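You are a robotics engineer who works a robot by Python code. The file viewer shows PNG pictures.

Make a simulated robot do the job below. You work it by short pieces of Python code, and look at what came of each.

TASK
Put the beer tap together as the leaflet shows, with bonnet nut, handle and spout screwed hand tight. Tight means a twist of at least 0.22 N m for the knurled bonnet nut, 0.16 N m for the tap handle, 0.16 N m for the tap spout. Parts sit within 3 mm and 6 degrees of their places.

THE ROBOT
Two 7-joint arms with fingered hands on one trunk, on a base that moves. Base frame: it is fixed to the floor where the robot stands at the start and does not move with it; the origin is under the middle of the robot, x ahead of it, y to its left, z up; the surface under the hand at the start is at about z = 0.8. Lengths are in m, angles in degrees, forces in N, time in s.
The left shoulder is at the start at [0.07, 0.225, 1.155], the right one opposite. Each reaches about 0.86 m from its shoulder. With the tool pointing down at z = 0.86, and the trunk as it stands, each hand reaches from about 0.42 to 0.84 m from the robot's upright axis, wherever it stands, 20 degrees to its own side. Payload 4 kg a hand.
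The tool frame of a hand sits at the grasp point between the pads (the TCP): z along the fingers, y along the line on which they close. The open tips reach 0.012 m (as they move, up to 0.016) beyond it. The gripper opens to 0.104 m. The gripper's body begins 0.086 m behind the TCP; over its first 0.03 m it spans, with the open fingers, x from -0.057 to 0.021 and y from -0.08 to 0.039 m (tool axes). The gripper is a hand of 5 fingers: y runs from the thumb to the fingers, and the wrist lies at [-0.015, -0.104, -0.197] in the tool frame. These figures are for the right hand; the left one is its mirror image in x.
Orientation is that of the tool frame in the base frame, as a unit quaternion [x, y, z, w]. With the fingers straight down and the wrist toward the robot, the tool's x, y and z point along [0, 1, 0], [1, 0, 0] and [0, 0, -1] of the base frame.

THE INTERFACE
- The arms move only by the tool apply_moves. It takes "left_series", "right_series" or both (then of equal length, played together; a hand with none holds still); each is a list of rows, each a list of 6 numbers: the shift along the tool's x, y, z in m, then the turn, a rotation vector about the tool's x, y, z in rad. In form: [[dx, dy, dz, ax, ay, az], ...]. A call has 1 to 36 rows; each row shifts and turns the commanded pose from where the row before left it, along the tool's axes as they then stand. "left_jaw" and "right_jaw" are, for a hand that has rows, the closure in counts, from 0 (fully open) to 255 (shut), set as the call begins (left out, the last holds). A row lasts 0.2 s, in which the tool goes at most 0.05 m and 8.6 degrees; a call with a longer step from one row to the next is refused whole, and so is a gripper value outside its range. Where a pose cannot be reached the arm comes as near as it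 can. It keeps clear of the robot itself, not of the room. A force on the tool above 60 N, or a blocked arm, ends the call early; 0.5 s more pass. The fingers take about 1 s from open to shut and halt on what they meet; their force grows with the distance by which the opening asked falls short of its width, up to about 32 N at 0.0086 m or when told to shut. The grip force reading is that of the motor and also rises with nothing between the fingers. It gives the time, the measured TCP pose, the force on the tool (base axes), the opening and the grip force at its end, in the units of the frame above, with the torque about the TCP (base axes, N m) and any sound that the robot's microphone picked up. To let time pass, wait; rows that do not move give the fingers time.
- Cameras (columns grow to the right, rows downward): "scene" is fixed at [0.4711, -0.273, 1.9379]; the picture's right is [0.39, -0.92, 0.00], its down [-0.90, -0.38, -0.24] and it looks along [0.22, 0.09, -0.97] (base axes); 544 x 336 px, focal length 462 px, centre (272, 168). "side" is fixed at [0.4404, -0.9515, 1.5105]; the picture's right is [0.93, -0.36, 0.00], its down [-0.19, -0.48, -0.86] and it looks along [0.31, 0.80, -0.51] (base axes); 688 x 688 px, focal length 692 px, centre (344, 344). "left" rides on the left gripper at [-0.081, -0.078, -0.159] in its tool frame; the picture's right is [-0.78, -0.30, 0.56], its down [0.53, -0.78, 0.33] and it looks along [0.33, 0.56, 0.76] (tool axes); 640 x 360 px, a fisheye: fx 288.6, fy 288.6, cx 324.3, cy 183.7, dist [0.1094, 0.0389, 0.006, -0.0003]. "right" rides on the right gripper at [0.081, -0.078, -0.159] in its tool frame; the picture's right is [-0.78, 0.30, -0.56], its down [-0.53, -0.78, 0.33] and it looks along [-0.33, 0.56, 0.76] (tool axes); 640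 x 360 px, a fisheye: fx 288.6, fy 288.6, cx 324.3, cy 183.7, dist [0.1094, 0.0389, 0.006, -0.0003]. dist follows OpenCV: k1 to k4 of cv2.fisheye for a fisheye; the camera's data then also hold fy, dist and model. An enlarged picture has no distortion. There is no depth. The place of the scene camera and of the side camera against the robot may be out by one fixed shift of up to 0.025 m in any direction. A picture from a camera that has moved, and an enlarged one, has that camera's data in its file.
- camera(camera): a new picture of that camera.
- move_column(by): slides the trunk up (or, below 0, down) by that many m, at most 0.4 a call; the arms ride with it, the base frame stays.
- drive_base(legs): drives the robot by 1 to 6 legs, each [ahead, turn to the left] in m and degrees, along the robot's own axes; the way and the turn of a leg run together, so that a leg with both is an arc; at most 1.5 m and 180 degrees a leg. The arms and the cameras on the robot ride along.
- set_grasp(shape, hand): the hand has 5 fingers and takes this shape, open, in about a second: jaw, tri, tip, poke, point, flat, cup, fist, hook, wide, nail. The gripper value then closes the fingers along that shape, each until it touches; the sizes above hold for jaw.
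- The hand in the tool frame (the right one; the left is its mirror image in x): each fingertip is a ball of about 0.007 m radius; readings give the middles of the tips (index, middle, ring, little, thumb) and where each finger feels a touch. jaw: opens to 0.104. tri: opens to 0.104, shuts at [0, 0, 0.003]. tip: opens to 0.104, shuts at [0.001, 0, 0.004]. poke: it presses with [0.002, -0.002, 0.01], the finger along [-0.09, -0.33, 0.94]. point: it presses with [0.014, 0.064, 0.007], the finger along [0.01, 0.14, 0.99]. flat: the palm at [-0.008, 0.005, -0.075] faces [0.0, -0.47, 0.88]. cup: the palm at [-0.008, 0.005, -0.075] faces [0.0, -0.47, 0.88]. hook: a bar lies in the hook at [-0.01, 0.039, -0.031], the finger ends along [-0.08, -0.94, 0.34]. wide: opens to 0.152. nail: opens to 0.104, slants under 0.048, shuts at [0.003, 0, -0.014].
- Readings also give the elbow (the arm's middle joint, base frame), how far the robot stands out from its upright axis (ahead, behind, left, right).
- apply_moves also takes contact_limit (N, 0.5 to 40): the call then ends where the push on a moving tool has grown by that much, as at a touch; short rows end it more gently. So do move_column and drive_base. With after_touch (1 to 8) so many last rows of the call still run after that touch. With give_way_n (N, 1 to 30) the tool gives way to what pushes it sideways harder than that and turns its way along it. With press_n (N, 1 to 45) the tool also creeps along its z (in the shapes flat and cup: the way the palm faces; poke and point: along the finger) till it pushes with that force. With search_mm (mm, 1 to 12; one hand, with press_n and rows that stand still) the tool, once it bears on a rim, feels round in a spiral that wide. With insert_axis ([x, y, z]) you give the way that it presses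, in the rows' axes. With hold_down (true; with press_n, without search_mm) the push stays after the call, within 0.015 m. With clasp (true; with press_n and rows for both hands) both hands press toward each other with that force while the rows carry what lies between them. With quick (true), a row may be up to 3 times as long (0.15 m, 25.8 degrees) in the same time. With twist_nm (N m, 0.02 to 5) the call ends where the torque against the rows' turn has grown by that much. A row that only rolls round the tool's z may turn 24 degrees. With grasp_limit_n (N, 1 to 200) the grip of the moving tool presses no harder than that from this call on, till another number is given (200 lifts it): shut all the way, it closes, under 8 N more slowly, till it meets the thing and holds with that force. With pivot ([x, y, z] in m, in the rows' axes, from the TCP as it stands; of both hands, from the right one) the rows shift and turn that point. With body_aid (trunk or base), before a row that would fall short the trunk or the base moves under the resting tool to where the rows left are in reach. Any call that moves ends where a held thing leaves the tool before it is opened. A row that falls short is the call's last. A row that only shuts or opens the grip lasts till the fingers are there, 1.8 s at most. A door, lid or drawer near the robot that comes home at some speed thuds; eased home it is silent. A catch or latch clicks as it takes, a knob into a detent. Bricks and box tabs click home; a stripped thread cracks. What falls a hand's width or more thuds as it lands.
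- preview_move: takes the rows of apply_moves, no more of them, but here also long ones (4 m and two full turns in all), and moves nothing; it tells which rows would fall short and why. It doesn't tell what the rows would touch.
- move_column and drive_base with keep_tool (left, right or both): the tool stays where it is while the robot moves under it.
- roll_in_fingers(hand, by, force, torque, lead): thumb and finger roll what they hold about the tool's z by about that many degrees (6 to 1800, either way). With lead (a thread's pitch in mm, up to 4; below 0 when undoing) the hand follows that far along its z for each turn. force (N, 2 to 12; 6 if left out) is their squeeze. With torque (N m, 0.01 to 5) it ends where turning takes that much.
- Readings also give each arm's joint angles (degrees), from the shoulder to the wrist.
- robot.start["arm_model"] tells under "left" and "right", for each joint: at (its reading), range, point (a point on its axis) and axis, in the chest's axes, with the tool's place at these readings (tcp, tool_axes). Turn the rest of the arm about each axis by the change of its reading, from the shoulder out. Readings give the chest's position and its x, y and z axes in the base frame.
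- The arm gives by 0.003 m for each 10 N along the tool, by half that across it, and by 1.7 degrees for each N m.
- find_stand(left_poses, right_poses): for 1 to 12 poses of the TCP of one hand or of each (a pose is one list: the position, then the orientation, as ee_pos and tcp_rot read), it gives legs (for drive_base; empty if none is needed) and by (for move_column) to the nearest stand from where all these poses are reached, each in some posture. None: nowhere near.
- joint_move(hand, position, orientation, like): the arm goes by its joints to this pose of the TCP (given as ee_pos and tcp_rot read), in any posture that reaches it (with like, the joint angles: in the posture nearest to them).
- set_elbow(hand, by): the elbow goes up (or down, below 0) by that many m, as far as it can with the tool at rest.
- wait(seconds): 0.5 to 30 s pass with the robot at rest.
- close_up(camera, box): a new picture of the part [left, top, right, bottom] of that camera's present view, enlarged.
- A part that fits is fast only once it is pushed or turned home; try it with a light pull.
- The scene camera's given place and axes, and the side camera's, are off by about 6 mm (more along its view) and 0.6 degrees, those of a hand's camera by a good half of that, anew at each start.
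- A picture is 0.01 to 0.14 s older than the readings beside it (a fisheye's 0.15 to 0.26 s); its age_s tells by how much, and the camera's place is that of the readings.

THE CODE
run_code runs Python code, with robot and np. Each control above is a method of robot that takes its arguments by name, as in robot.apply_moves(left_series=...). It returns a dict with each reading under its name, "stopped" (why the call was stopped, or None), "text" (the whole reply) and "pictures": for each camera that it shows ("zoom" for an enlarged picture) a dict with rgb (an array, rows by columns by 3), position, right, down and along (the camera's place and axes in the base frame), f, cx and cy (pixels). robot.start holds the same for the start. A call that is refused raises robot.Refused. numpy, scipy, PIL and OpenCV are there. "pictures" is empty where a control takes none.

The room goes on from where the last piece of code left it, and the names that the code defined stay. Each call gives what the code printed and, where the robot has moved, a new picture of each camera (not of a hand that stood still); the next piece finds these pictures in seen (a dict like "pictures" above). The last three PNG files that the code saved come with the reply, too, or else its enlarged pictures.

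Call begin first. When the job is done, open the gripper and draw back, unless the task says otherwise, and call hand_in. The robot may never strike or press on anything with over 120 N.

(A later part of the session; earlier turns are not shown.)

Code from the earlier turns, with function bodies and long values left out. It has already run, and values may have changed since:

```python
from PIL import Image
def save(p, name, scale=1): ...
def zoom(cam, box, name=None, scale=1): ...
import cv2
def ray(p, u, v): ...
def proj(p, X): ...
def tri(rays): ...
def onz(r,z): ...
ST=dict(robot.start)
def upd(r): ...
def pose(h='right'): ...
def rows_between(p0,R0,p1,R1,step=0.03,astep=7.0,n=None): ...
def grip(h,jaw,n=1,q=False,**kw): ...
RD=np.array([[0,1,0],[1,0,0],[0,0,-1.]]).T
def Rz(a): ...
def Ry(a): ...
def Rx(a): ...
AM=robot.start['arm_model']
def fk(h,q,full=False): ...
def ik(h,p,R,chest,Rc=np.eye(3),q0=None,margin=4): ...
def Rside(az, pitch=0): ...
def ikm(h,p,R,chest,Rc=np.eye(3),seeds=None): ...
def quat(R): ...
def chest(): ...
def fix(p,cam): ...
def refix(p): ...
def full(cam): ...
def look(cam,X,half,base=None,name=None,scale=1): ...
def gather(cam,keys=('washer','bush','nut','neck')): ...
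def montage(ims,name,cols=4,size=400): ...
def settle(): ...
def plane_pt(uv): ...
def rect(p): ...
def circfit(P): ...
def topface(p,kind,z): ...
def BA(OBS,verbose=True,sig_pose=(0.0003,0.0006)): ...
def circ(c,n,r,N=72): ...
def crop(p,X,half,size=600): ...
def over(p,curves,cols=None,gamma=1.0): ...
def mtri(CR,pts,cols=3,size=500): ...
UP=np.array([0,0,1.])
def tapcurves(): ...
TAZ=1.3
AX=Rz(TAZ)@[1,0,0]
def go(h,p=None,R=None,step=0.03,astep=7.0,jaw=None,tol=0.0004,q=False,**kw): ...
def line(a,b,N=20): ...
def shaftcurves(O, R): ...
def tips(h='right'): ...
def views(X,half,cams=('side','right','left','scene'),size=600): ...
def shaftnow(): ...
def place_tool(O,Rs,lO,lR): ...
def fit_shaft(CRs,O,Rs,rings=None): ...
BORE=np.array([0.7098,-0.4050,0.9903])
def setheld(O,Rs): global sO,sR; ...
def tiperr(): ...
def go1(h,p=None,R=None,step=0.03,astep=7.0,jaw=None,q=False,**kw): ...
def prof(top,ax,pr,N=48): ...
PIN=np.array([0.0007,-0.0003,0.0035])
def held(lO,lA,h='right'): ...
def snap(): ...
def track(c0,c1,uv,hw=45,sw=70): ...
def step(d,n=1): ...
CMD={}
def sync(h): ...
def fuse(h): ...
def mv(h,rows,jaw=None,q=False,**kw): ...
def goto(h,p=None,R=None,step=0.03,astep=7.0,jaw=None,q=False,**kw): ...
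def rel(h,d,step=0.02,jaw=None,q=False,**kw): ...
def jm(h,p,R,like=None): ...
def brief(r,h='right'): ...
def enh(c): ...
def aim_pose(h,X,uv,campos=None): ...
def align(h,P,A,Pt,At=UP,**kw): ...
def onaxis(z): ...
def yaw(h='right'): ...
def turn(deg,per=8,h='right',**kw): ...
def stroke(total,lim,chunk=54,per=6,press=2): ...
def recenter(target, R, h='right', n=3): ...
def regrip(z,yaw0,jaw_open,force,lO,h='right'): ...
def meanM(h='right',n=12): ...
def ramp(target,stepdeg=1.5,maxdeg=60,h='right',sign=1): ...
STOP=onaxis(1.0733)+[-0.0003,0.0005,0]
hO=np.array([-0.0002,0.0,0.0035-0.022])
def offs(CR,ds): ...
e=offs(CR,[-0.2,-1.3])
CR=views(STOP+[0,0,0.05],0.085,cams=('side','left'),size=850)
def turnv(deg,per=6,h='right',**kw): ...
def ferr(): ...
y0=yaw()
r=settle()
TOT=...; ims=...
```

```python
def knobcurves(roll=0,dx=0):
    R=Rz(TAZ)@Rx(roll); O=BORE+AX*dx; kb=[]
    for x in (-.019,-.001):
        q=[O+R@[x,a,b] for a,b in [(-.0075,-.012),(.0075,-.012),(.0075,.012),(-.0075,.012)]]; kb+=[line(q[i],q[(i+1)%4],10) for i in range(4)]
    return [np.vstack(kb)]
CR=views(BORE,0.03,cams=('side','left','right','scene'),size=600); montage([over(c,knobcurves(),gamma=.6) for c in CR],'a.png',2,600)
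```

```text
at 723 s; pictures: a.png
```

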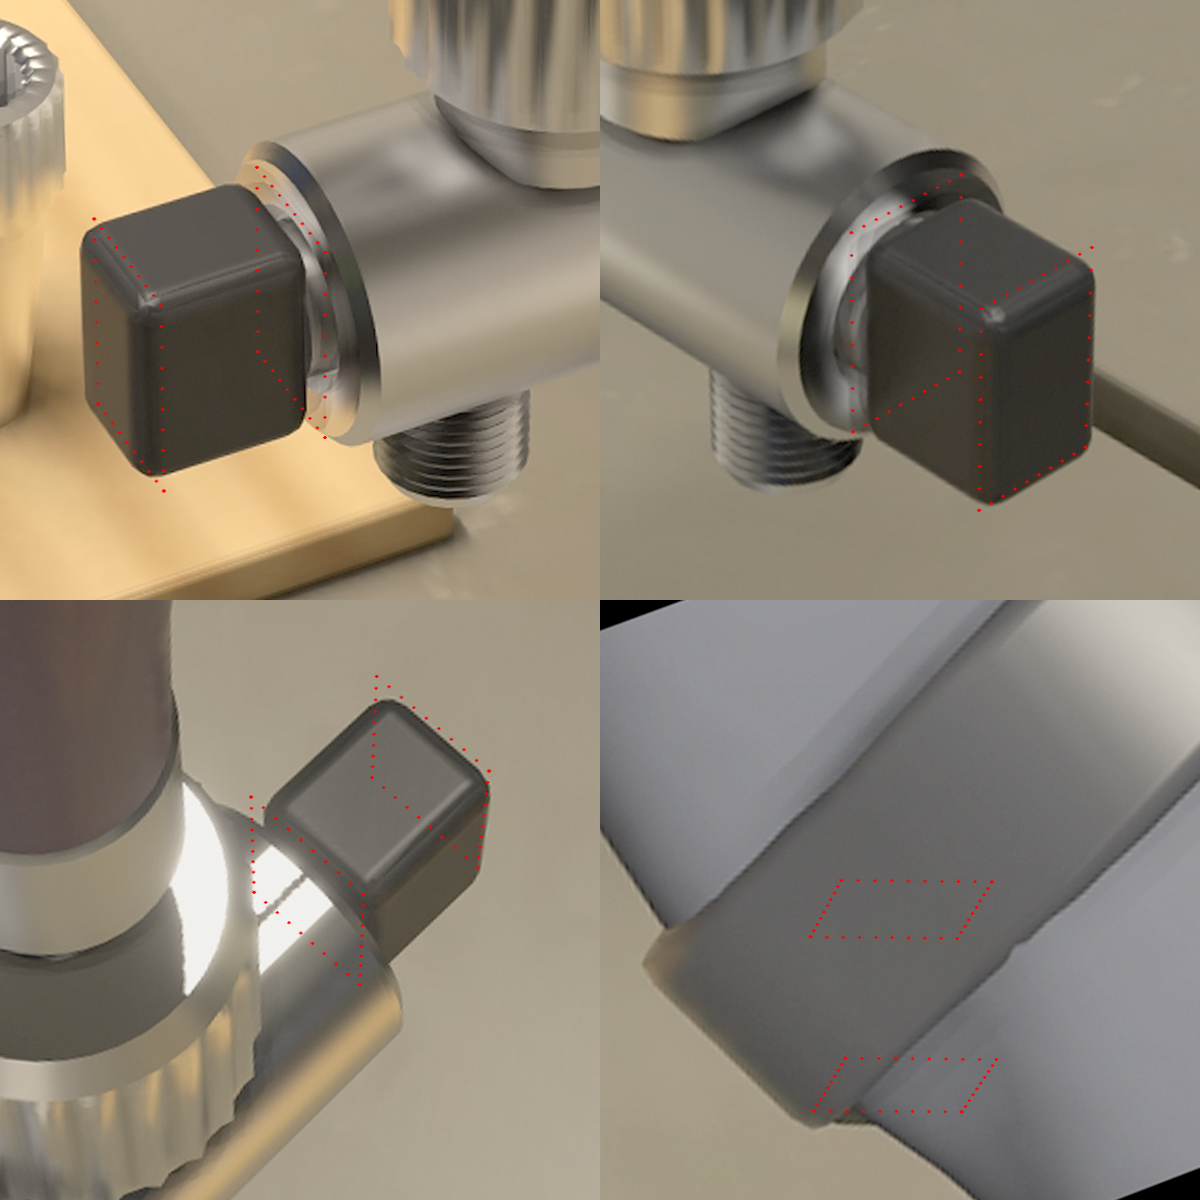

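```python
ims=[]
for k in range(5):
    if not regrip(1.1555-TOT/360*0.0014,65,135,16,hO): break
    ok,a=stroke(144,0.08,chunk=48,per=4); TOT+=a; print('total',TOT); ims+=ferr()
    if not ok or ST['right_moment'][2]>0.11: break
montage(ims,'a.png',5,360)
```

```text
t=735.5 right p=[ 0.74   -0.4055  1.1521] F=[0.27, -0.2, 0.04] M=[-0.02, 0.01, -0.01] w=0.0236 gf=13.8 stop=None right_touch: [[0.0067, 0.0138, 0.0029], [-0.0068, 0.0131, 0.0046], -, -, [0.0022, -0.0142, 0.0026]]
yaw 17.0 p [ 0.7379 -0.4041  1.1515] F [1.1, -2.6, 0.9] M [-0.01, 0.0, 0.01] gf 16.1 w 0.0227 None []
yaw -31.0 p [ 0.7377 -0.4038  1.1511] F [-1.3, -1.9, 1.7] M [-0.02, 0.02, 0.03] gf 16.3 w 0.0227 None []
yaw -79.2 p [ 0.7372 -0.4041  1.1508] F [-2.2, 0.9, 2.4] M [0.03, 0.06, 0.01] gf 15.8 w 0.0232 None []
total 1000.7048239545416
t=756.4 right p=[ 0.7388 -0.4039  1.1523] F=[0.1, 0.48, -0.18] M=[0.02, -0.01, 0.02] w=0.0217 gf=16.2 stop=None right_touch: [[0.0065, 0.0133, 0.0035], [-0.0064, 0.013, 0.0028], -, -, [-0.0007, -0.0151, 0.002]]
yaw 16.9 p [ 0.7384 -0.4038  1.1509] F [0.0, 0.1, 0.7] M [0.02, 0.0, 0.03] gf 16.2 w 0.0218 None []
yaw -31.1 p [ 0.7408 -0.4052  1.1509] F [-0.3, -0.1, 2.3] M [-0.03, -0.06, 0.0] gf 16.2 w 0.0213 None []
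yaw -79.1 p [ 0.7405 -0.4049  1.1505] F [0.6, -0.9, 2.6] M [-0.04, -0.01, 0.02] gf 15.9 w 0.0216 None []
total 1144.625740449449
t=778.2 right p=[ 0.7392 -0.4053  1.1493] F=[0.31, 0.75, 0.15] M=[0.0, -0.01, -0.05] w=0.0221 gf=11.4 stop=None right_touch: [[0.0073, 0.0131, 0.0039], [-0.0065, 0.012, 0.0026], -, -, [0.0006, -0.0161, 0.0018]]
yaw 17.2 p [ 0.7394 -0.4062  1.1486] F [1.0, 0.0, 3.1] M [0.02, -0.01, 0.07] gf 16.7 w 0.0215 None []
yaw -31.1 p [ 0.7387 -0.4056  1.148 ] F [0.3, 0.1, 2.5] M [0.0, -0.06, 0.0] gf 15.6 w 0.022 None []
yaw -79.1 p [ 0.7388 -0.406   1.1479] F [-0.2, 0.2, 2.9] M [-0.03, 0.0, 0.04] gf 15.8 w 0.0213 None []
total 1288.5358644421894
t=799.3 right p=[ 0.7404 -0.4056  1.1487] F=[-0.11, -0.16, -0.04] M=[0.0, 0.0, -0.01] w=0.0229 gf=11.1 stop=None right_touch: [[0.0071, 0.0138, 0.0022], [-0.0074, 0.0134, 0.0032], -, -, [0.0007, -0.0144, 0.0019]]
yaw 17.2 p [ 0.74   -0.4054  1.1482] F [-0.2, -1.4, 2.9] M [-0.05, -0.01, 0.03] gf 15.7 w 0.0221 None []
yaw -31.2 p [ 0.7398 -0.4056  1.1479] F [-2.5, -1.2, 1.6] M [-0.02, 0.01, 0.04] gf 16.5 w 0.022 None []
yaw -78.7 p [ 0.7388 -0.4046  1.1483] F [-1.5, -0.8, 1.9] M [-0.04, 0.01, 0.06] gf 15.4 w 0.022 None []
total 1432.2159447963006
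t=819.9 right p=[ 0.7403 -0.4043  1.1498] F=[0.25, 0.11, -0.02] M=[0.02, -0.01, 0.04] w=0.0205 gf=10.9 stop=None right_touch: [[0.0069, 0.0123, 0.0034], [-0.0051, 0.0111, 0.0038], -, -, [0.0009, -0.0166, 0.0027]]
yaw 53.4 p [ 0.7401 -0.4042  1.1495] F [1.5, 0.7, 2.0] M [0.0, -0.02, 0.1] gf 15.6 w 0.0196 stopped in row 4 (right hand): the torque grew by the amount asked; the commanded pose is now the measured one []
total 1443.8742017273373
at 821 s; pictures: scene, right, side, a.png
```

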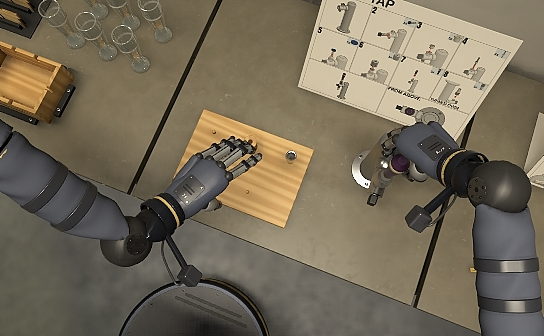

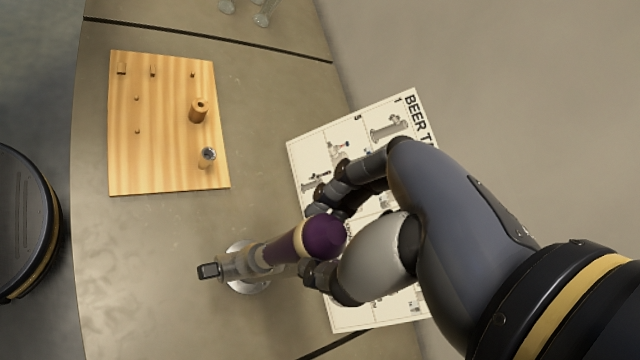

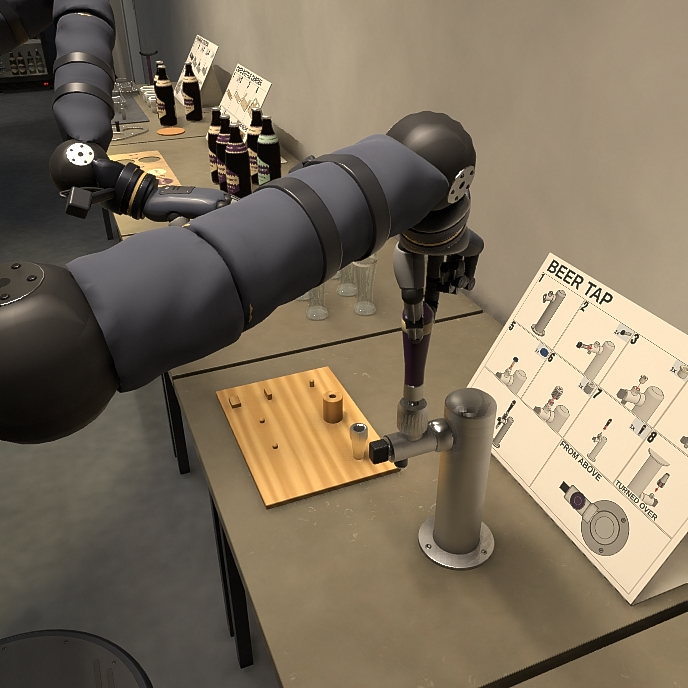

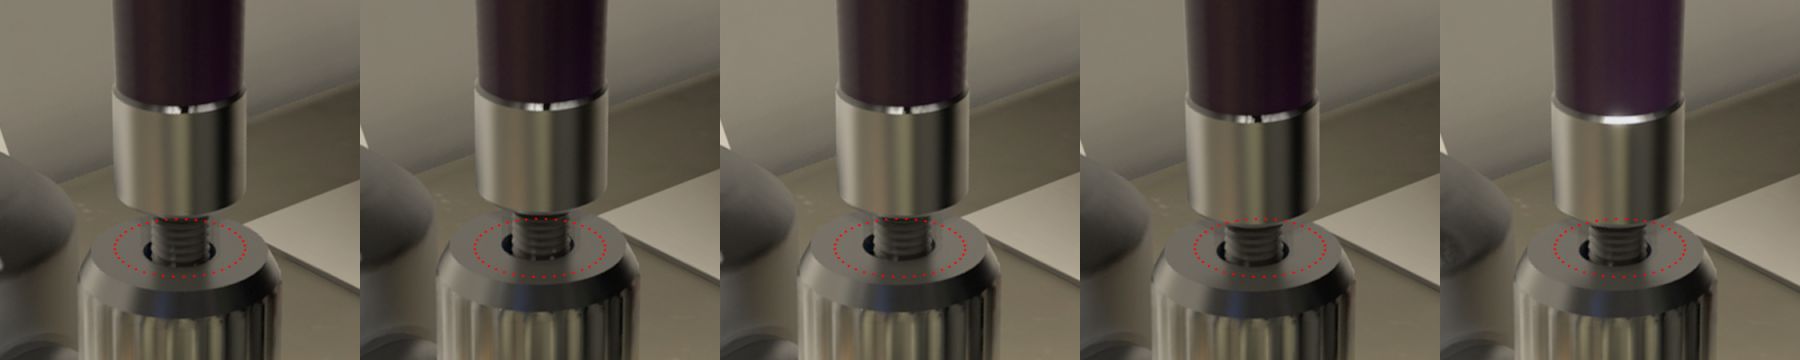

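```python
grip('right',255,n=5,grasp_limit_n=26,q=True)
log=ramp(0.25,stepdeg=2,maxdeg=100)
meanM(n=4); print(yaw())
CR=views(BORE,0.03,cams=('side','left'),size=600); montage([over(c,knobcurves(),gamma=.6) for c in CR]+ferr(),'a.png',3,600)
```

```text
[(2, 0.16), (4, 0.18), (6, 0.15), (8, 0.19), (10, 0.19), (12, 0.18), (14, 0.11), (16, 0.15), (18, 0.17), (20, 0.08), (22, 0.13), (24, 0.2), (26, 0.16), (28, 0.19), (30, 0.2), (32, 0.22), (34, 0.25), (36, 0.24), (38, 0.27)] [0.3, -2.2, -0.3] 25.6
M [-0.01  -0.002  0.122] +- [0.008 0.006 0.03 ] F [ 0.3  -2.88 -0.4 ] Mz series [0.22 0.12 0.07 0.08] ['right_touch: [[0.0079, 0.0131, 0.0033], [-0.0073, 0.0109, 0.0042], -, -, [0.0006, -0.0158, 0.003]]']
15.274034304088543
at 837 s; pictures: scene, right, side, a.png
```

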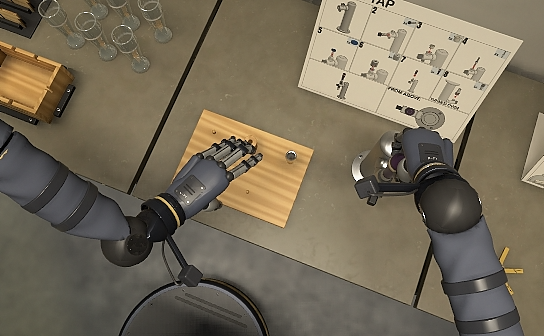

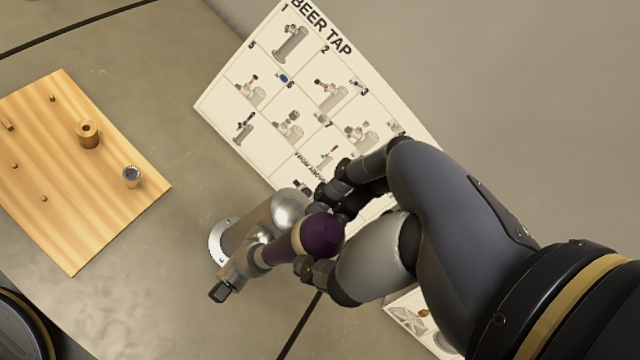

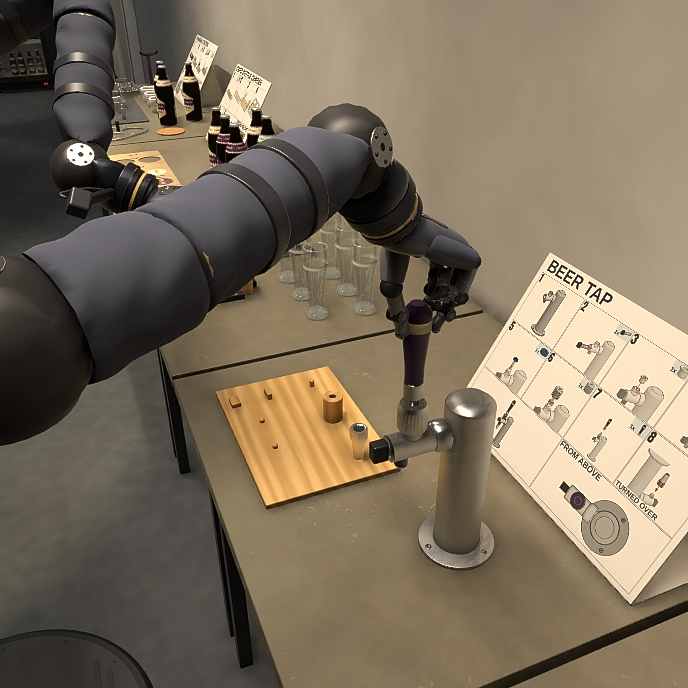

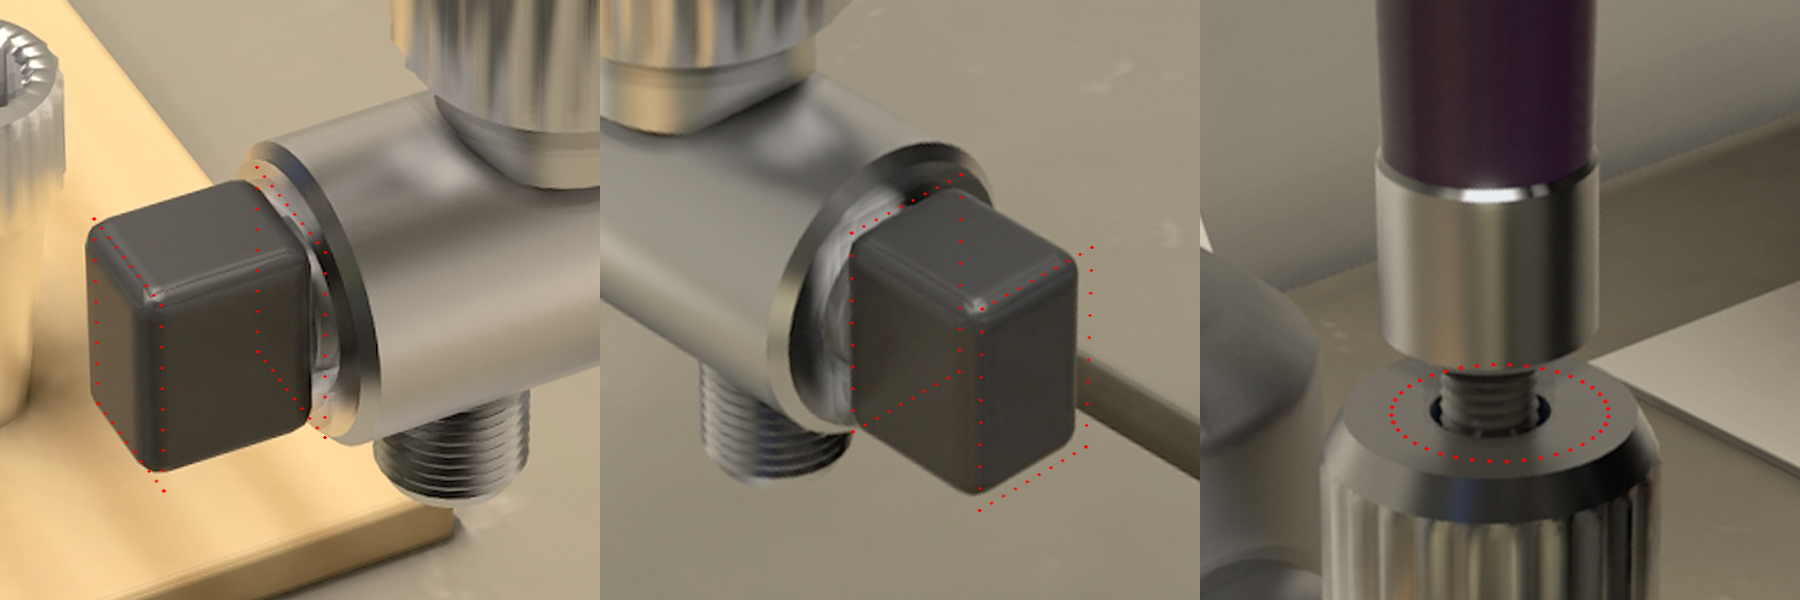

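```python
sideb=full('side'); XF=onaxis(1.062)
def frame(): return crop(look('side',XF,0.025,sideb),XF,0.018,500)
FR=[frame()];LOG=[(yaw(),ST['right_moment'][2])]
for k in range(18):
    mv('right',[[0,0,0,0,0,np.radians(-2)]],q=True); LOG.append((round(yaw(),1),ST['right_moment'][2])); FR.append(frame())
    if LOG[-1][1]<-0.075 and LOG[-2][1]<-0.04: break
print([(float(a),b) for a,b in LOG], ST['clock'])
montage([FR[0],FR[len(FR)//2],FR[-1]],'a.png',3,500)
```

```text
[(15.274034304088543, 0.08), (17.2, -0.02), (19.0, -0.06), (20.5, -0.15)] 839.6
at 840 s; pictures: scene, right, side, a.png
```

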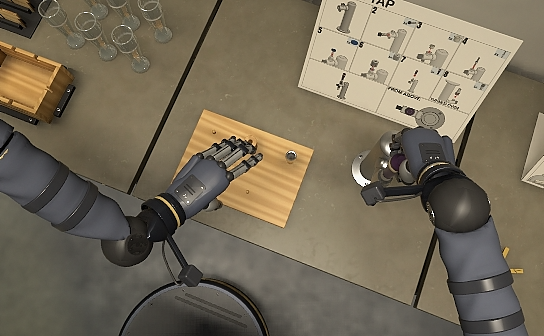

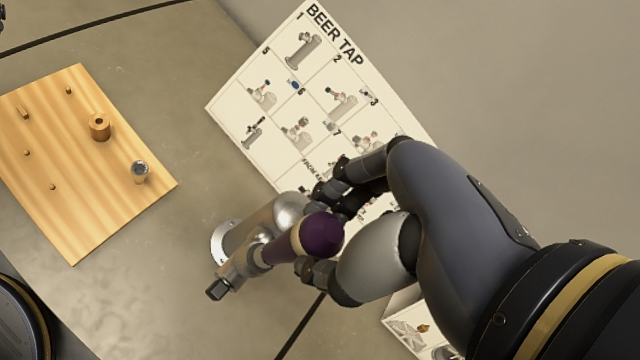

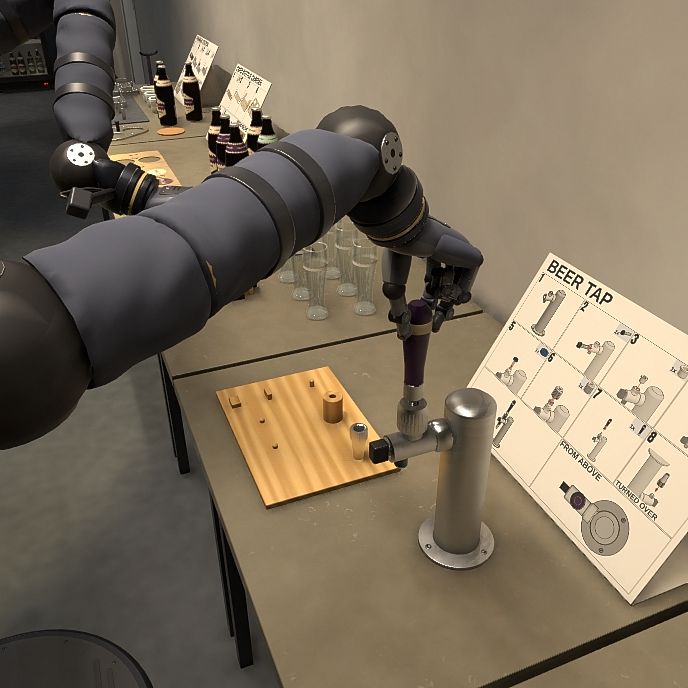

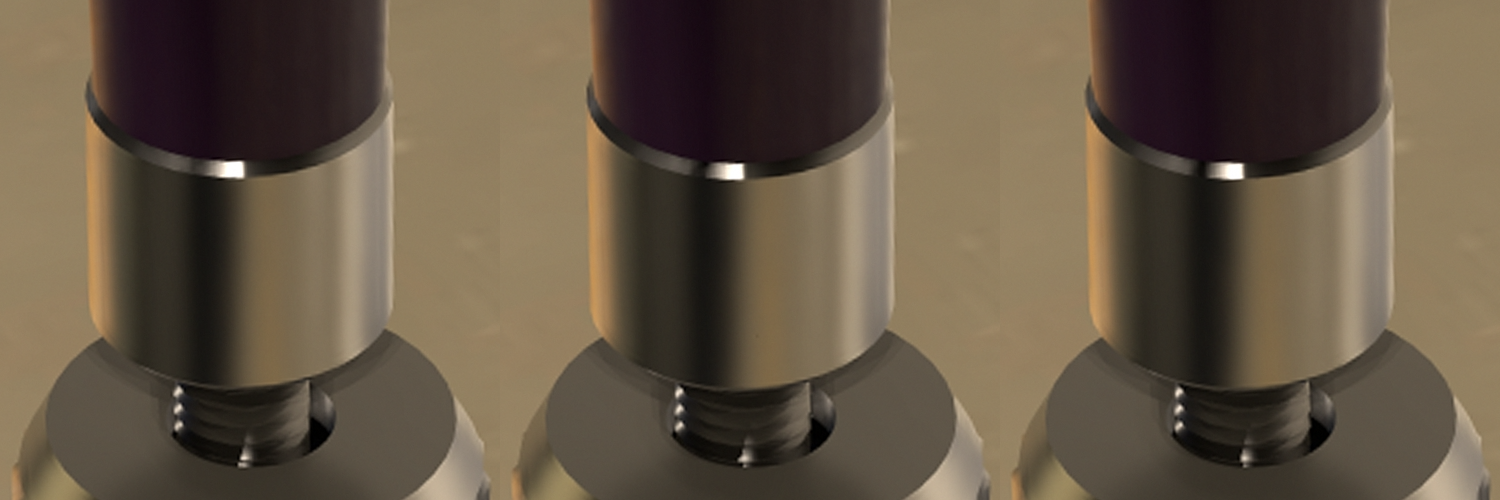

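```python
mv('right',[[0,0,0,0,0,np.radians(2)]]*2,q=True)
FR=[frame()];LOG=[(round(yaw(),1),ST['right_moment'][2])]
for k in range(12):
    mv('right',[[0,0,0,0,0,np.radians(2)]],q=True); LOG.append((round(yaw(),1),ST['right_moment'][2])); FR.append(frame())
    if (LOG[-1][1]+LOG[-2][1])/2>=0.265: break
for k in range(4):
    settle(); LOG.append((round(yaw(),1),ST['right_moment'][2])); FR.append(frame())
print([(float(a),b) for a,b in LOG], ST['clock'])
strip=np.vstack([np.hstack([np.asarray(f['rgb'])[135:190,80:400],np.asarray(f['rgb'])[410:465,150:350]]) for f in FR])
Image.fromarray(cv2.resize(strip,None,fx=2,fy=1.3,interpolation=cv2.INTER_CUBIC)).save('a.png')
```

```text
[(17.1, -0.06), (15.3, -0.08), (12.9, -0.03), (11.1, 0.03), (9.8, 0.14), (7.5, 0.18), (5.4, 0.24), (4.1, 0.28), (1.6, 0.29), (1.6, 0.26), (1.5, 0.23), (1.3, 0.19), (1.3, 0.08)] 848.1
at 848 s; pictures: scene, right, side, a.png
```

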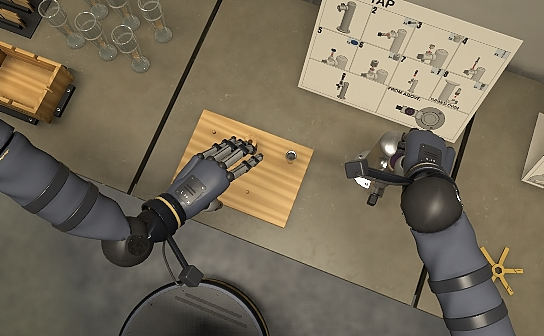

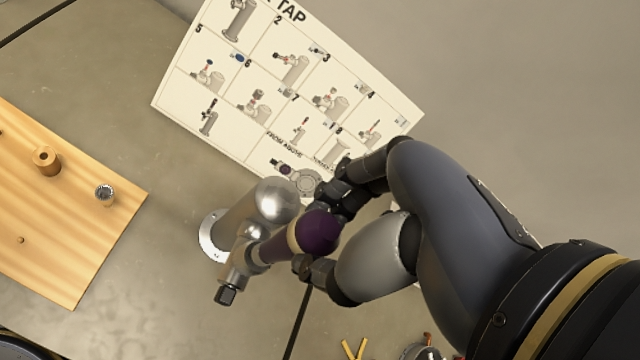

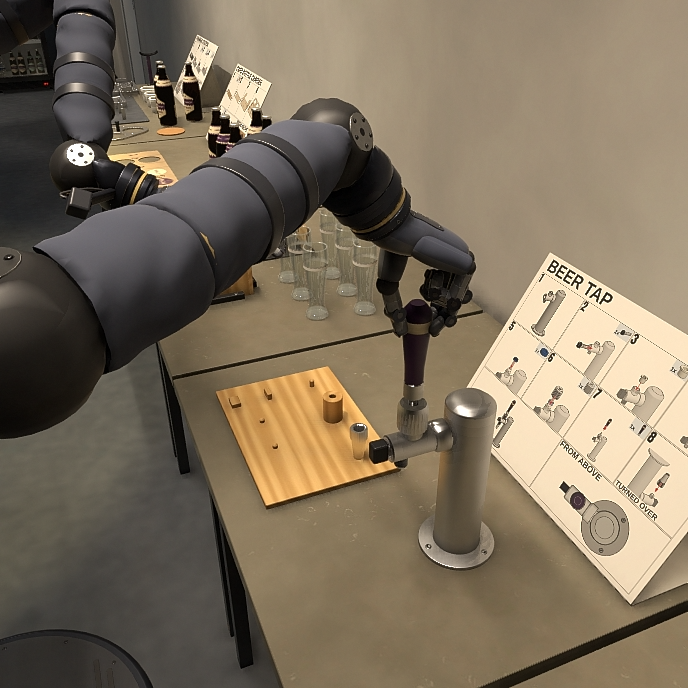

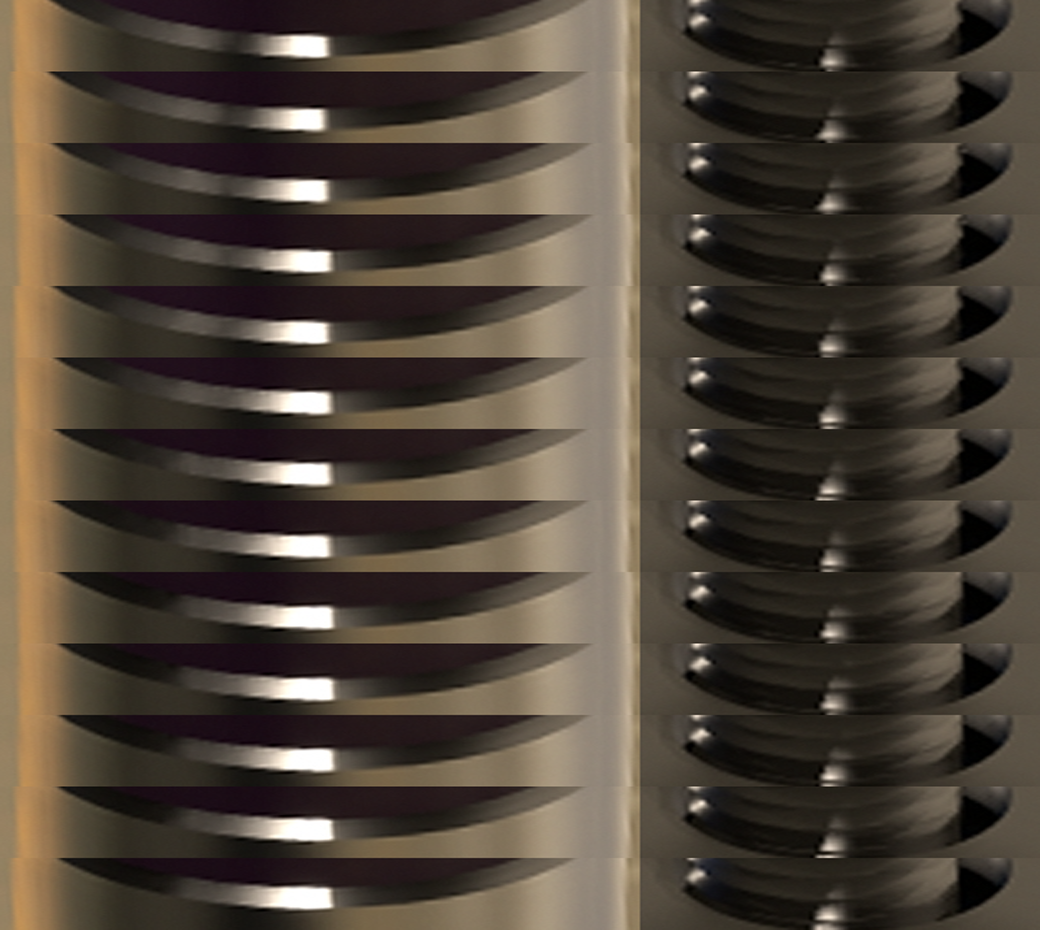

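```python
grip('right',125,n=2); settle(); sync('right')
rel('right',[0,0,0.06],step=0.008); settle()
sync('left'); go1('left',(0.60,0.02,1.18),Rz(-25)@RD); go1('left',(0.64,0.18,1.25),Rz(-20)@RD)
cp,Rc=chest(); print(cp)
def ikfull(h,p,R,cp,seeds):
    m=AM[h];lo=np.array(m['range'])[:,0];hi=np.array(m['range'])[:,1];out=[]
    for s in seeds:
        q,e=ik(h,p,R,cp,Rc,q0=s)
        if e<2:
            pts=fk(h,q,True)[2]@Rc.T+cp; out.append((int(np.min(np.minimum(q-lo,hi-q))),q.round(0).astype(int).tolist(),pts[3].round(2).tolist()))
    return sorted(out,reverse=True)
seeds=[[30,40,-40,100,0,0,0],[40,50,-60,110,90,-40,-90],[20,30,-30,100,-90,40,90],[30,30,-30,100,90,40,-170]]
for cz in (1.15,1.28):
    c_=np.array([cp[0],cp[1],cz]); print('trunk',cz)
    for nm,p,R in [('pick20',(0.755,-0.21,0.842),Rside(20,30)),('pick45',(0.755,-0.21,0.842),Rside(45,30))]+[(f'tap{a},{t}',(0.728,-0.405,0.945),Rside(a,t)) for a,t in [(0,30),(45,30),(90,30),(-30,0),(0,0),(45,0),(90,0)]]:
        print('  ',nm,ikfull('right',p,R,c_,seeds)[:2])
```

```text
t=852.4 right p=[ 0.7403 -0.4079  1.1481] F=[0.14, -0.56, -0.33] M=[0.01, 0.01, 0.01] w=0.0539 gf=0.1 stop=None 
t=855.1 right p=[ 0.7397 -0.4024  1.2103] F=[-1.0, 1.1, 0.8] M=[-0.02, 0.02, -0.01] w=0.0539 gf=0.1 stop=None 
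left p [0.6021 0.0226 1.1814] err [2.1 2.6 1.4] F [0.05, 0.24, -0.24] q [130.5, 49.6, -123.5, 125.1, -99.4, 49.5, -126.6] None []
left p [0.6385 0.181  1.251 ] err [-1.5  1.   1. ] F [0.09, 0.26, 0.18] q [137.0, 67.0, -121.7, 109.1, -81.8, 61.0, -160.4] None []
[ 0.1249 -0.1262  1.3089]
trunk 1.15
   pick20 [(20, [24, 10, -44, 97, 144, 79, -43], [0.34, -0.39, 0.86]), (12, [10, -11, -20, 97, 129, 60, -63], [0.27, -0.28, 0.84])]
   pick45 [(32, [12, 9, -23, 103, -14, -50, 99], [0.29, -0.39, 0.83]), (13, [8, -10, -6, 103, -11, -45, 72], [0.26, -0.29, 0.83])]
   tap0,30 [(9, [15, -13, 1, 116, -49, -71, 97], [0.3, -0.27, 0.85]), (8, [99, 43, -124, 116, 26, -99, -163], [0.46, -0.56, 1.18])]
   tap45,30 [(26, [19, 61, -27, 118, 17, -46, 122], [0.27, -0.63, 1.0]), (26, [11, 18, 10, 118, 24, -63, 68], [0.28, -0.45, 0.85])]
   tap90,30 [(53, [31, 57, -24, 85, 110, -50, 15], [0.32, -0.62, 1.0]), (30, [50, 67, -57, 85, 134, -37, 4], [0.32, -0.65, 1.07])]
   tap-30,0 [(19, [20, -3, -19, 89, 94, 88, -19], [0.33, -0.32, 0.85]), (4, [17, -19, -2, 89, 78, 71, -18], [0.31, -0.24, 0.86])]
   tap0,0 [(24, [4, 1, -9, 110, 112, 52, -31], [0.24, -0.35, 0.82]), (19, [4, -4, -5, 110, 111, 47, -34], [0.24, -0.33, 0.82])]
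   tap45,0 [(34, [0, 17, 10, 109, 46, -24, 64], [0.22, -0.45, 0.84]), (24, [-1, 42, -9, 109, -17, -15, 147], [0.22, -0.57, 0.9])]
   tap90,0 [(23, [52, 63, -75, 72, 12, 48, 148], [0.34, -0.63, 1.05]), (6, [32, 57, -40, 72, -16, 48, 166], [0.32, -0.62, 1.0])]
trunk 1.28
   pick20 [(23, [13, 0, -33, 76, 124, 56, -32], [0.29, -0.34, 0.96]), (18, [10, -5, -25, 76, 119, 51, -36], [0.28, -0.31, 0.96])]
   pick45 [(28, [9, 6, -22, 82, -29, -28, 112], [0.27, -0.37, 0.96]), (17, [17, 19, -43, 82, 147, 37, -41], [0.31, -0.44, 0.98])]
   tap0,30 [(17, [81, 37, -126, 102, 15, -95, -154], [0.47, -0.53, 1.23]), (13, [5, -10, 1, 102, -55, -56, 117], [0.25, -0.29, 0.96])]
   tap45,30 [(40, [7, 49, -26, 104, -1, -31, 125], [0.25, -0.59, 1.06]), (37, [1, 15, 8, 104, 25, -40, 61], [0.23, -0.44, 0.96])]
   tap90,30 [(40, [28, 51, -33, 71, 123, -44, -9], [0.32, -0.6, 1.09]), (29, [33, 54, -45, 71, 134, -40, -14], [0.33, -0.61, 1.12])]
   tap-30,0 [(19, [18, -3, -19, 67, 93, 87, 4], [0.32, -0.32, 0.97]), (5, [16, -18, 3, 67, 70, 72, 7], [0.31, -0.25, 0.98])]
   tap0,0 [(35, [4, 13, -22, 89, 103, 60, 2], [0.24, -0.42, 0.96]), (16, [0, -6, -1, 89, 83, 39, 1], [0.22, -0.31, 0.95])]
   tap45,0 [(55, [-1, 34, -15, 88, 58, 11, 65], [0.22, -0.53, 1.0]), (42, [10, 49, -42, 88, -90, -30, -130], [0.26, -0.59, 1.06])]
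   tap90,0 [(31, [42, 47, -71, 46, 10, 62, 140], [0.37, -0.57, 1.11]), (17, [30, 40, -34, 46, -24, 63, 154], [0.35, -0.55, 1.06])]
at 861 s; pictures: scene, right, left, side
```

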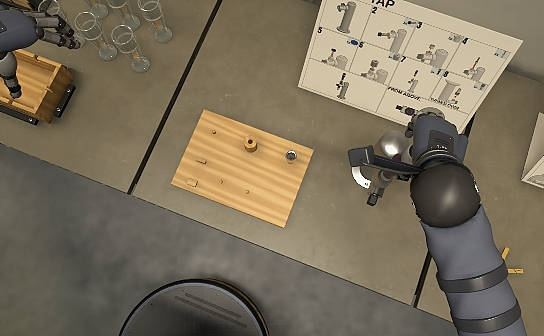

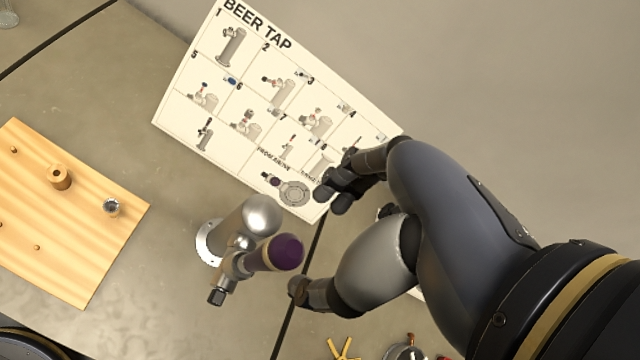

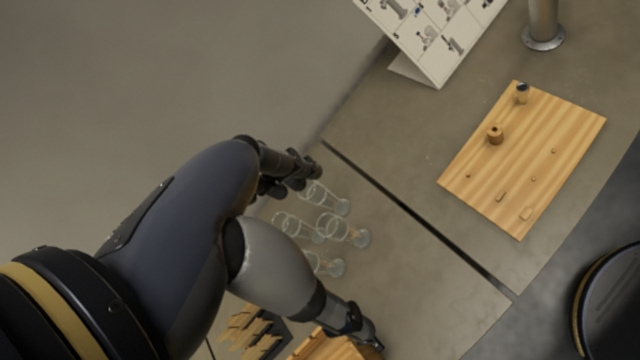

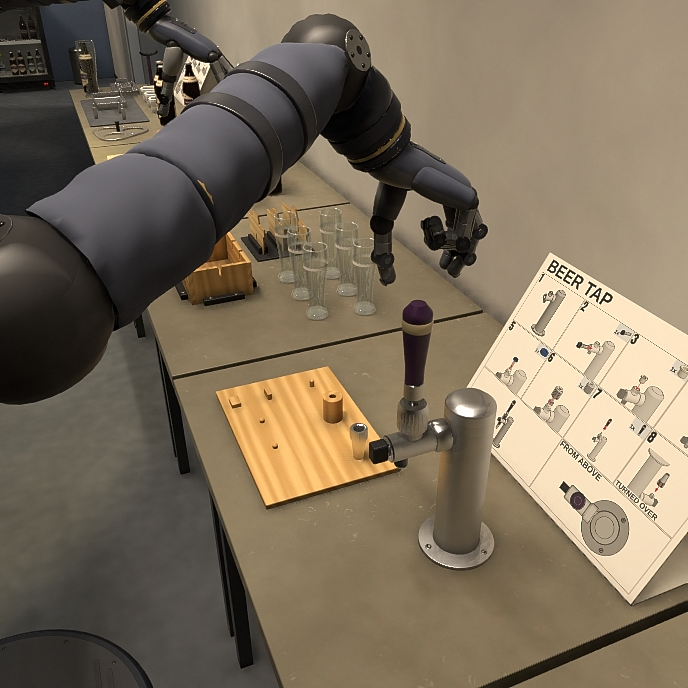

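```python
go1('right',(0.72,-0.20,1.22),Rz(-20)@RD)
r=upd(robot.set_grasp(shape='tip',hand='right')); grip('right',160,n=2,q=True)
go1('right',(0.72,-0.19,1.08),Rside(50,90))
r=upd(robot.set_elbow(hand='right',by=-0.15)); print(ST['right_elbow'],ST['right_joint angles']); sync('right')
c=CMD['right']; pv=np.array([0.72,-0.21,0.99]); print(robot.preview_move(right_series=rows_between(c[0],c[1],pv,Rside(45,30),0.02,5))['text'])
```

```text
right p [ 0.7209 -0.1996  1.2189] err [ 0.9  0.4 -1.1] F [0.05, 0.38, -0.11] q [100.5, 24.7, -85.5, 94.5, 62.8, -97.9, 86.8] None []
right p [ 0.7182 -0.19    1.079 ] err [-1.8  0.  -1. ] F [-0.34, -0.41, -0.4] q [87.8, 17.9, -92.2, 89.9, 53.5, -101.4, 110.4] None []
[0.5028, -0.4051, 1.1921] [68.3, 14.2, -65.7, 89.9, 28.9, -115.1, 94.0]
every row is in reach
right fingertips at the last pose, as now bent (base frame): [[0.742, -0.227, 0.987], [0.686, -0.24, 1.005], [0.673, -0.248, 0.995], [0.664, -0.255, 0.989], [0.704, -0.19, 0.988]]
at 869 s; pictures: scene, right, side
```

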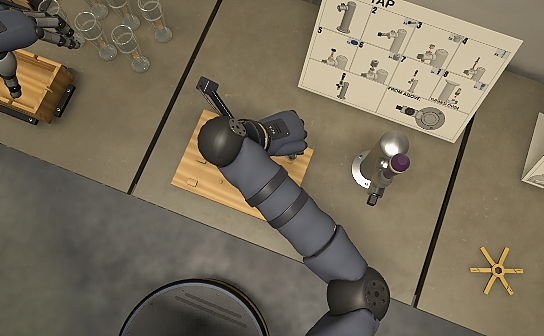

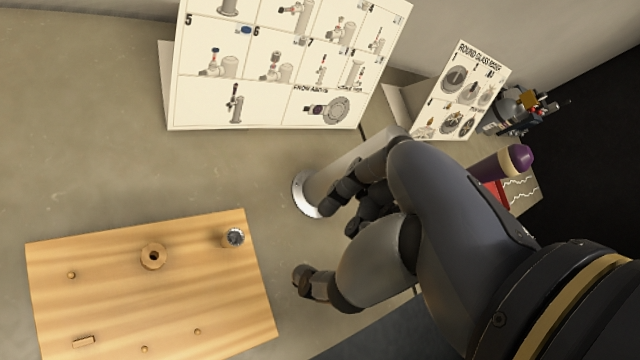

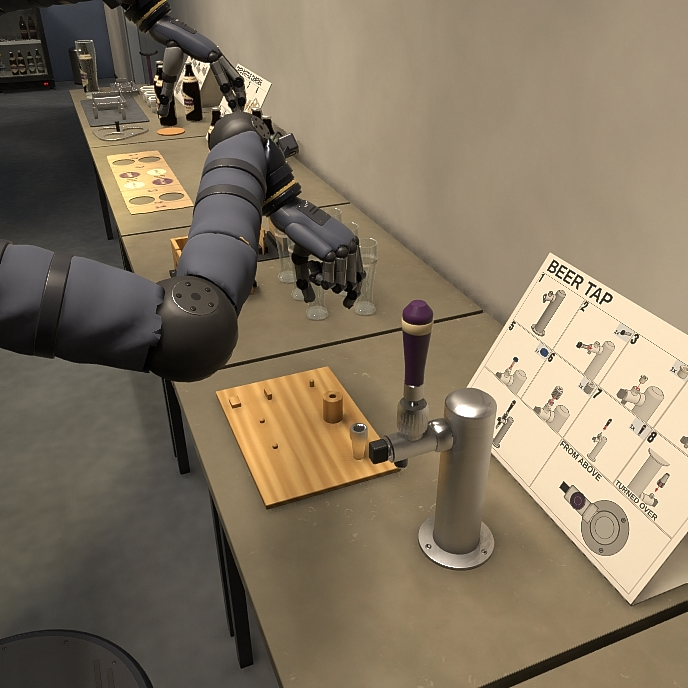

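```python
go1('right',(0.72,-0.20,1.03),Rside(48,60),step=0.02,astep=5)
r=upd(robot.set_elbow(hand='right',by=-0.1)); print(ST['right_elbow'],ST['right_joint angles']); sync('right')
RSP=Rside(45,30)
go1('right',pv,RSP,step=0.02,astep=5)
print(ST['right_elbow'])
SPT=np.array([0.7547,-0.2098,0.8665])
go1('right',SPT+[-0.045,-0.045,0.03],RSP,step=0.015,contact_limit=3); print(ST['right_elbow'])
PSP=[(0,.012),(.016,.0132),(.0165,.011),(.0545,.0075)]
CR=views(SPT+[-0.03,-0.03,-0.01],0.09,cams=('side','left','right','scene'),size=650); montage([over(c,[prof(SPT,UP,PSP)],gamma=.8) for c in CR],'a.png',2,650)
```

```text
right p [ 0.7205 -0.1993  1.0298] err [ 0.5  0.7 -0.2] F [0.18, 0.27, -0.29] q [50.6, 28.3, -61.7, 107.9, 14.3, -90.9, 112.8] None []
[0.3704, -0.3911, 1.0267] [29.2, 9.0, -32.0, 107.8, -7.0, -92.8, 83.2]
right p [ 0.7191 -0.2099  0.9891] err [-0.9  0.1 -0.9] F [0.59, 0.03, -0.01] q [8.3, 13.6, -26.7, 109.0, -17.6, -50.9, 106.4] None []
[0.263, -0.4174, 0.9878]
right p [ 0.7096 -0.2553  0.8967] err [-0.1 -0.5  0.2] F [0.07, -0.16, 0.0] q [1.3, 16.4, -22.9, 97.9, -22.5, -33.1, 113.0] None []
[0.2262, -0.4351, 0.9846]
at 880 s; pictures: scene, right, side, a.png
```

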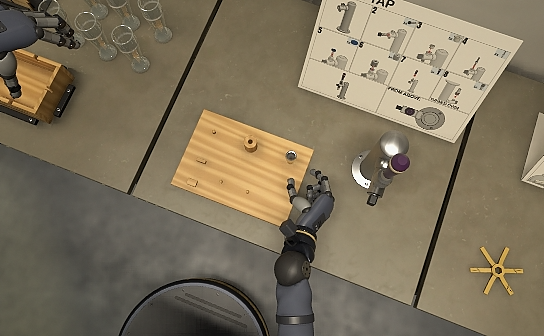

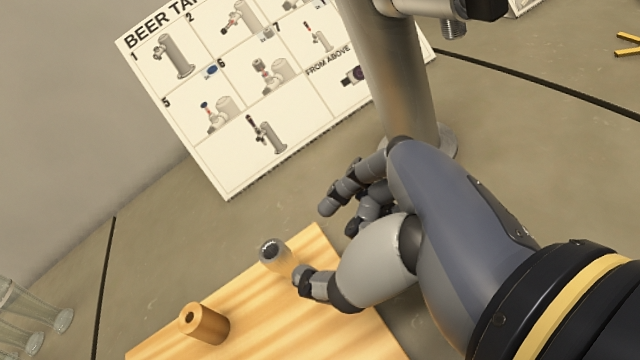

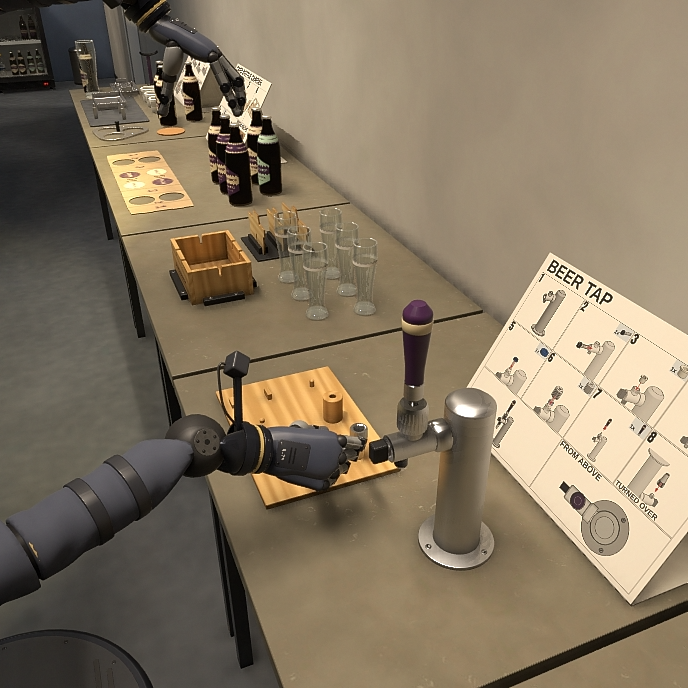

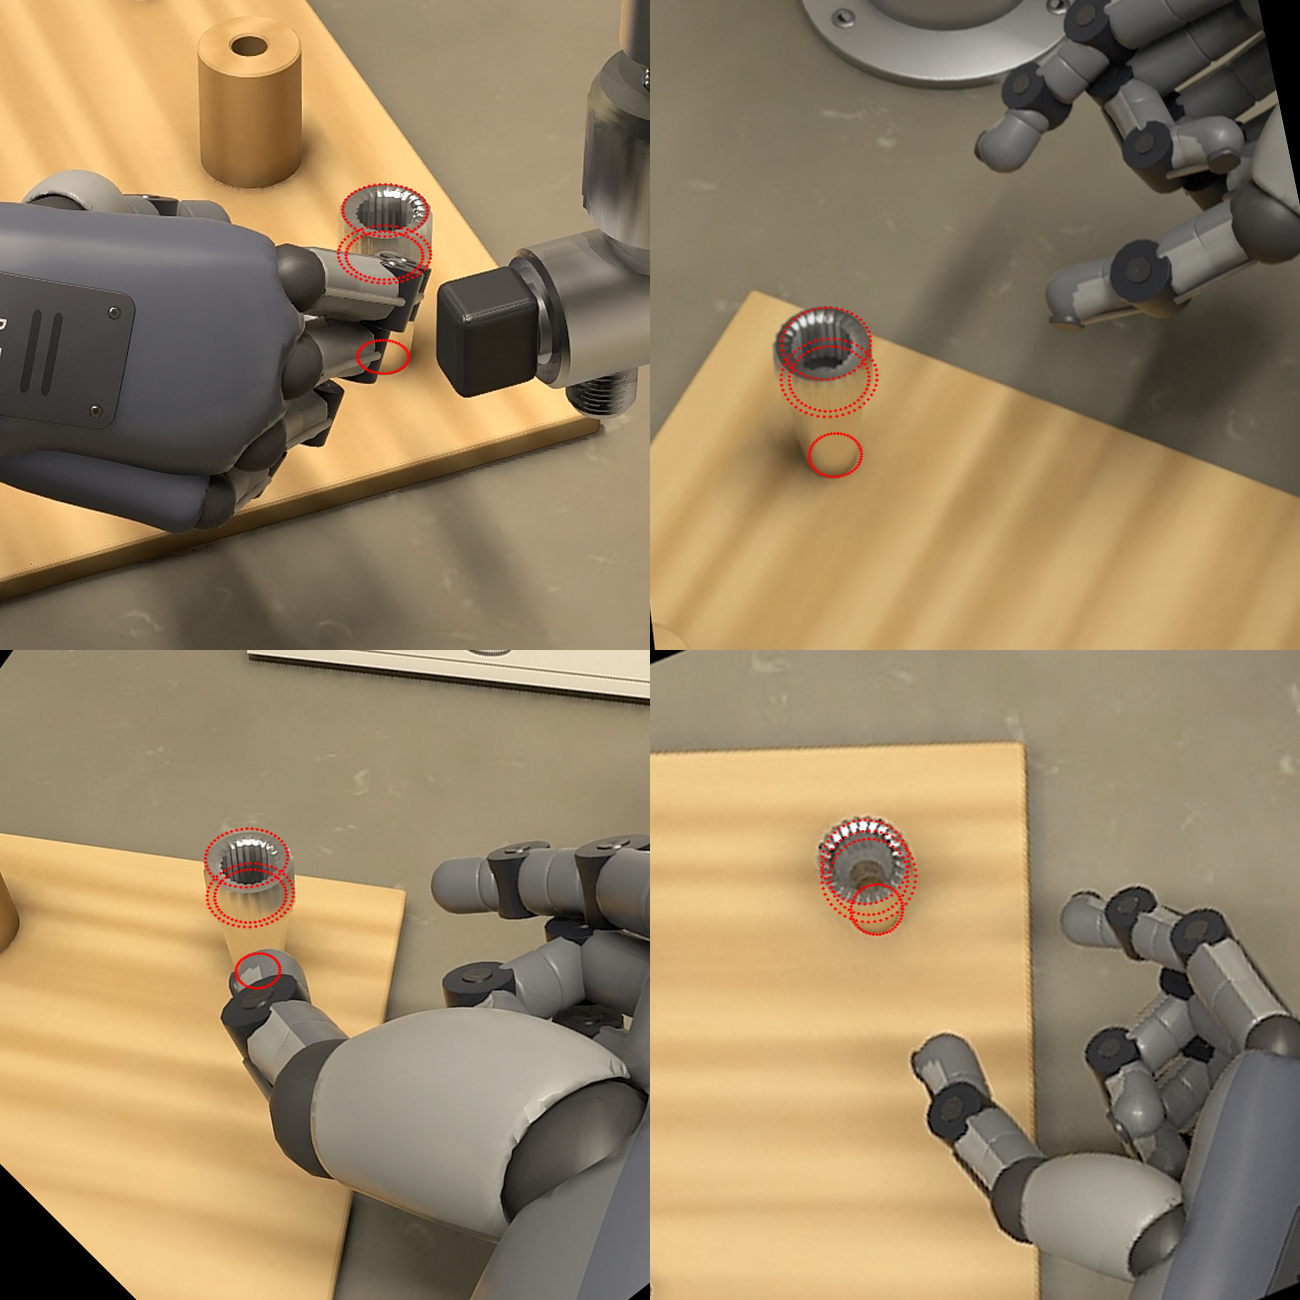

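```python
SPT=np.array([0.7548,-0.2096,0.8665])
RSP=Rside(45,20); GD=0.0235
PG=SPT-[0,0,GD]-RSP@PIN
go1('right',PG+[-0.03,-0.03,0.02],RSP,step=0.01,astep=3,contact_limit=3)
go1('right',PG+[-0.02,-0.02,0.0],RSP,step=0.004,contact_limit=2.5)
go1('right',PG,RSP,step=0.004,contact_limit=2); print(ST['right_elbow'], ST.get('right_touch') if 'right_touch' in ST['text'] else None)
print(tips()[[0,4]]-SPT)
CR=views(SPT+[0,0,-0.02],0.045,cams=('side','left','right','scene'),size=600); montage([over(c,[prof(SPT,UP,PSP),tips()[[0,4]]],gamma=.8) for c in CR],'a.png',2,600)
```

```text
right p [ 0.7242 -0.2426  0.8642] err [ 1.7 -0.3  0.7] F [0.29, -0.08, 0.17] q [0.0, 5.7, -13.7, 84.4, -33.5, -12.1, 118.4] None []
right p [ 0.7314 -0.2337  0.8423] err [-1.1 -1.4 -1.2] F [0.01, -0.01, 0.21] q [1.7, 0.4, -9.3, 77.5, -37.5, -6.2, 116.9] None []
right p [ 0.7537 -0.2124  0.8454] err [ 1.2 -0.1  1.9] F [0.21, 0.0, -0.18] q [5.7, -2.6, -9.3, 72.5, -47.3, -6.2, 124.5] None []
[0.2491, -0.3284, 0.9777] None
[[ 0.02   -0.0181 -0.0217]
 [-0.0182  0.0176 -0.0215]]
at 888 s; pictures: scene, right, side, a.png
```

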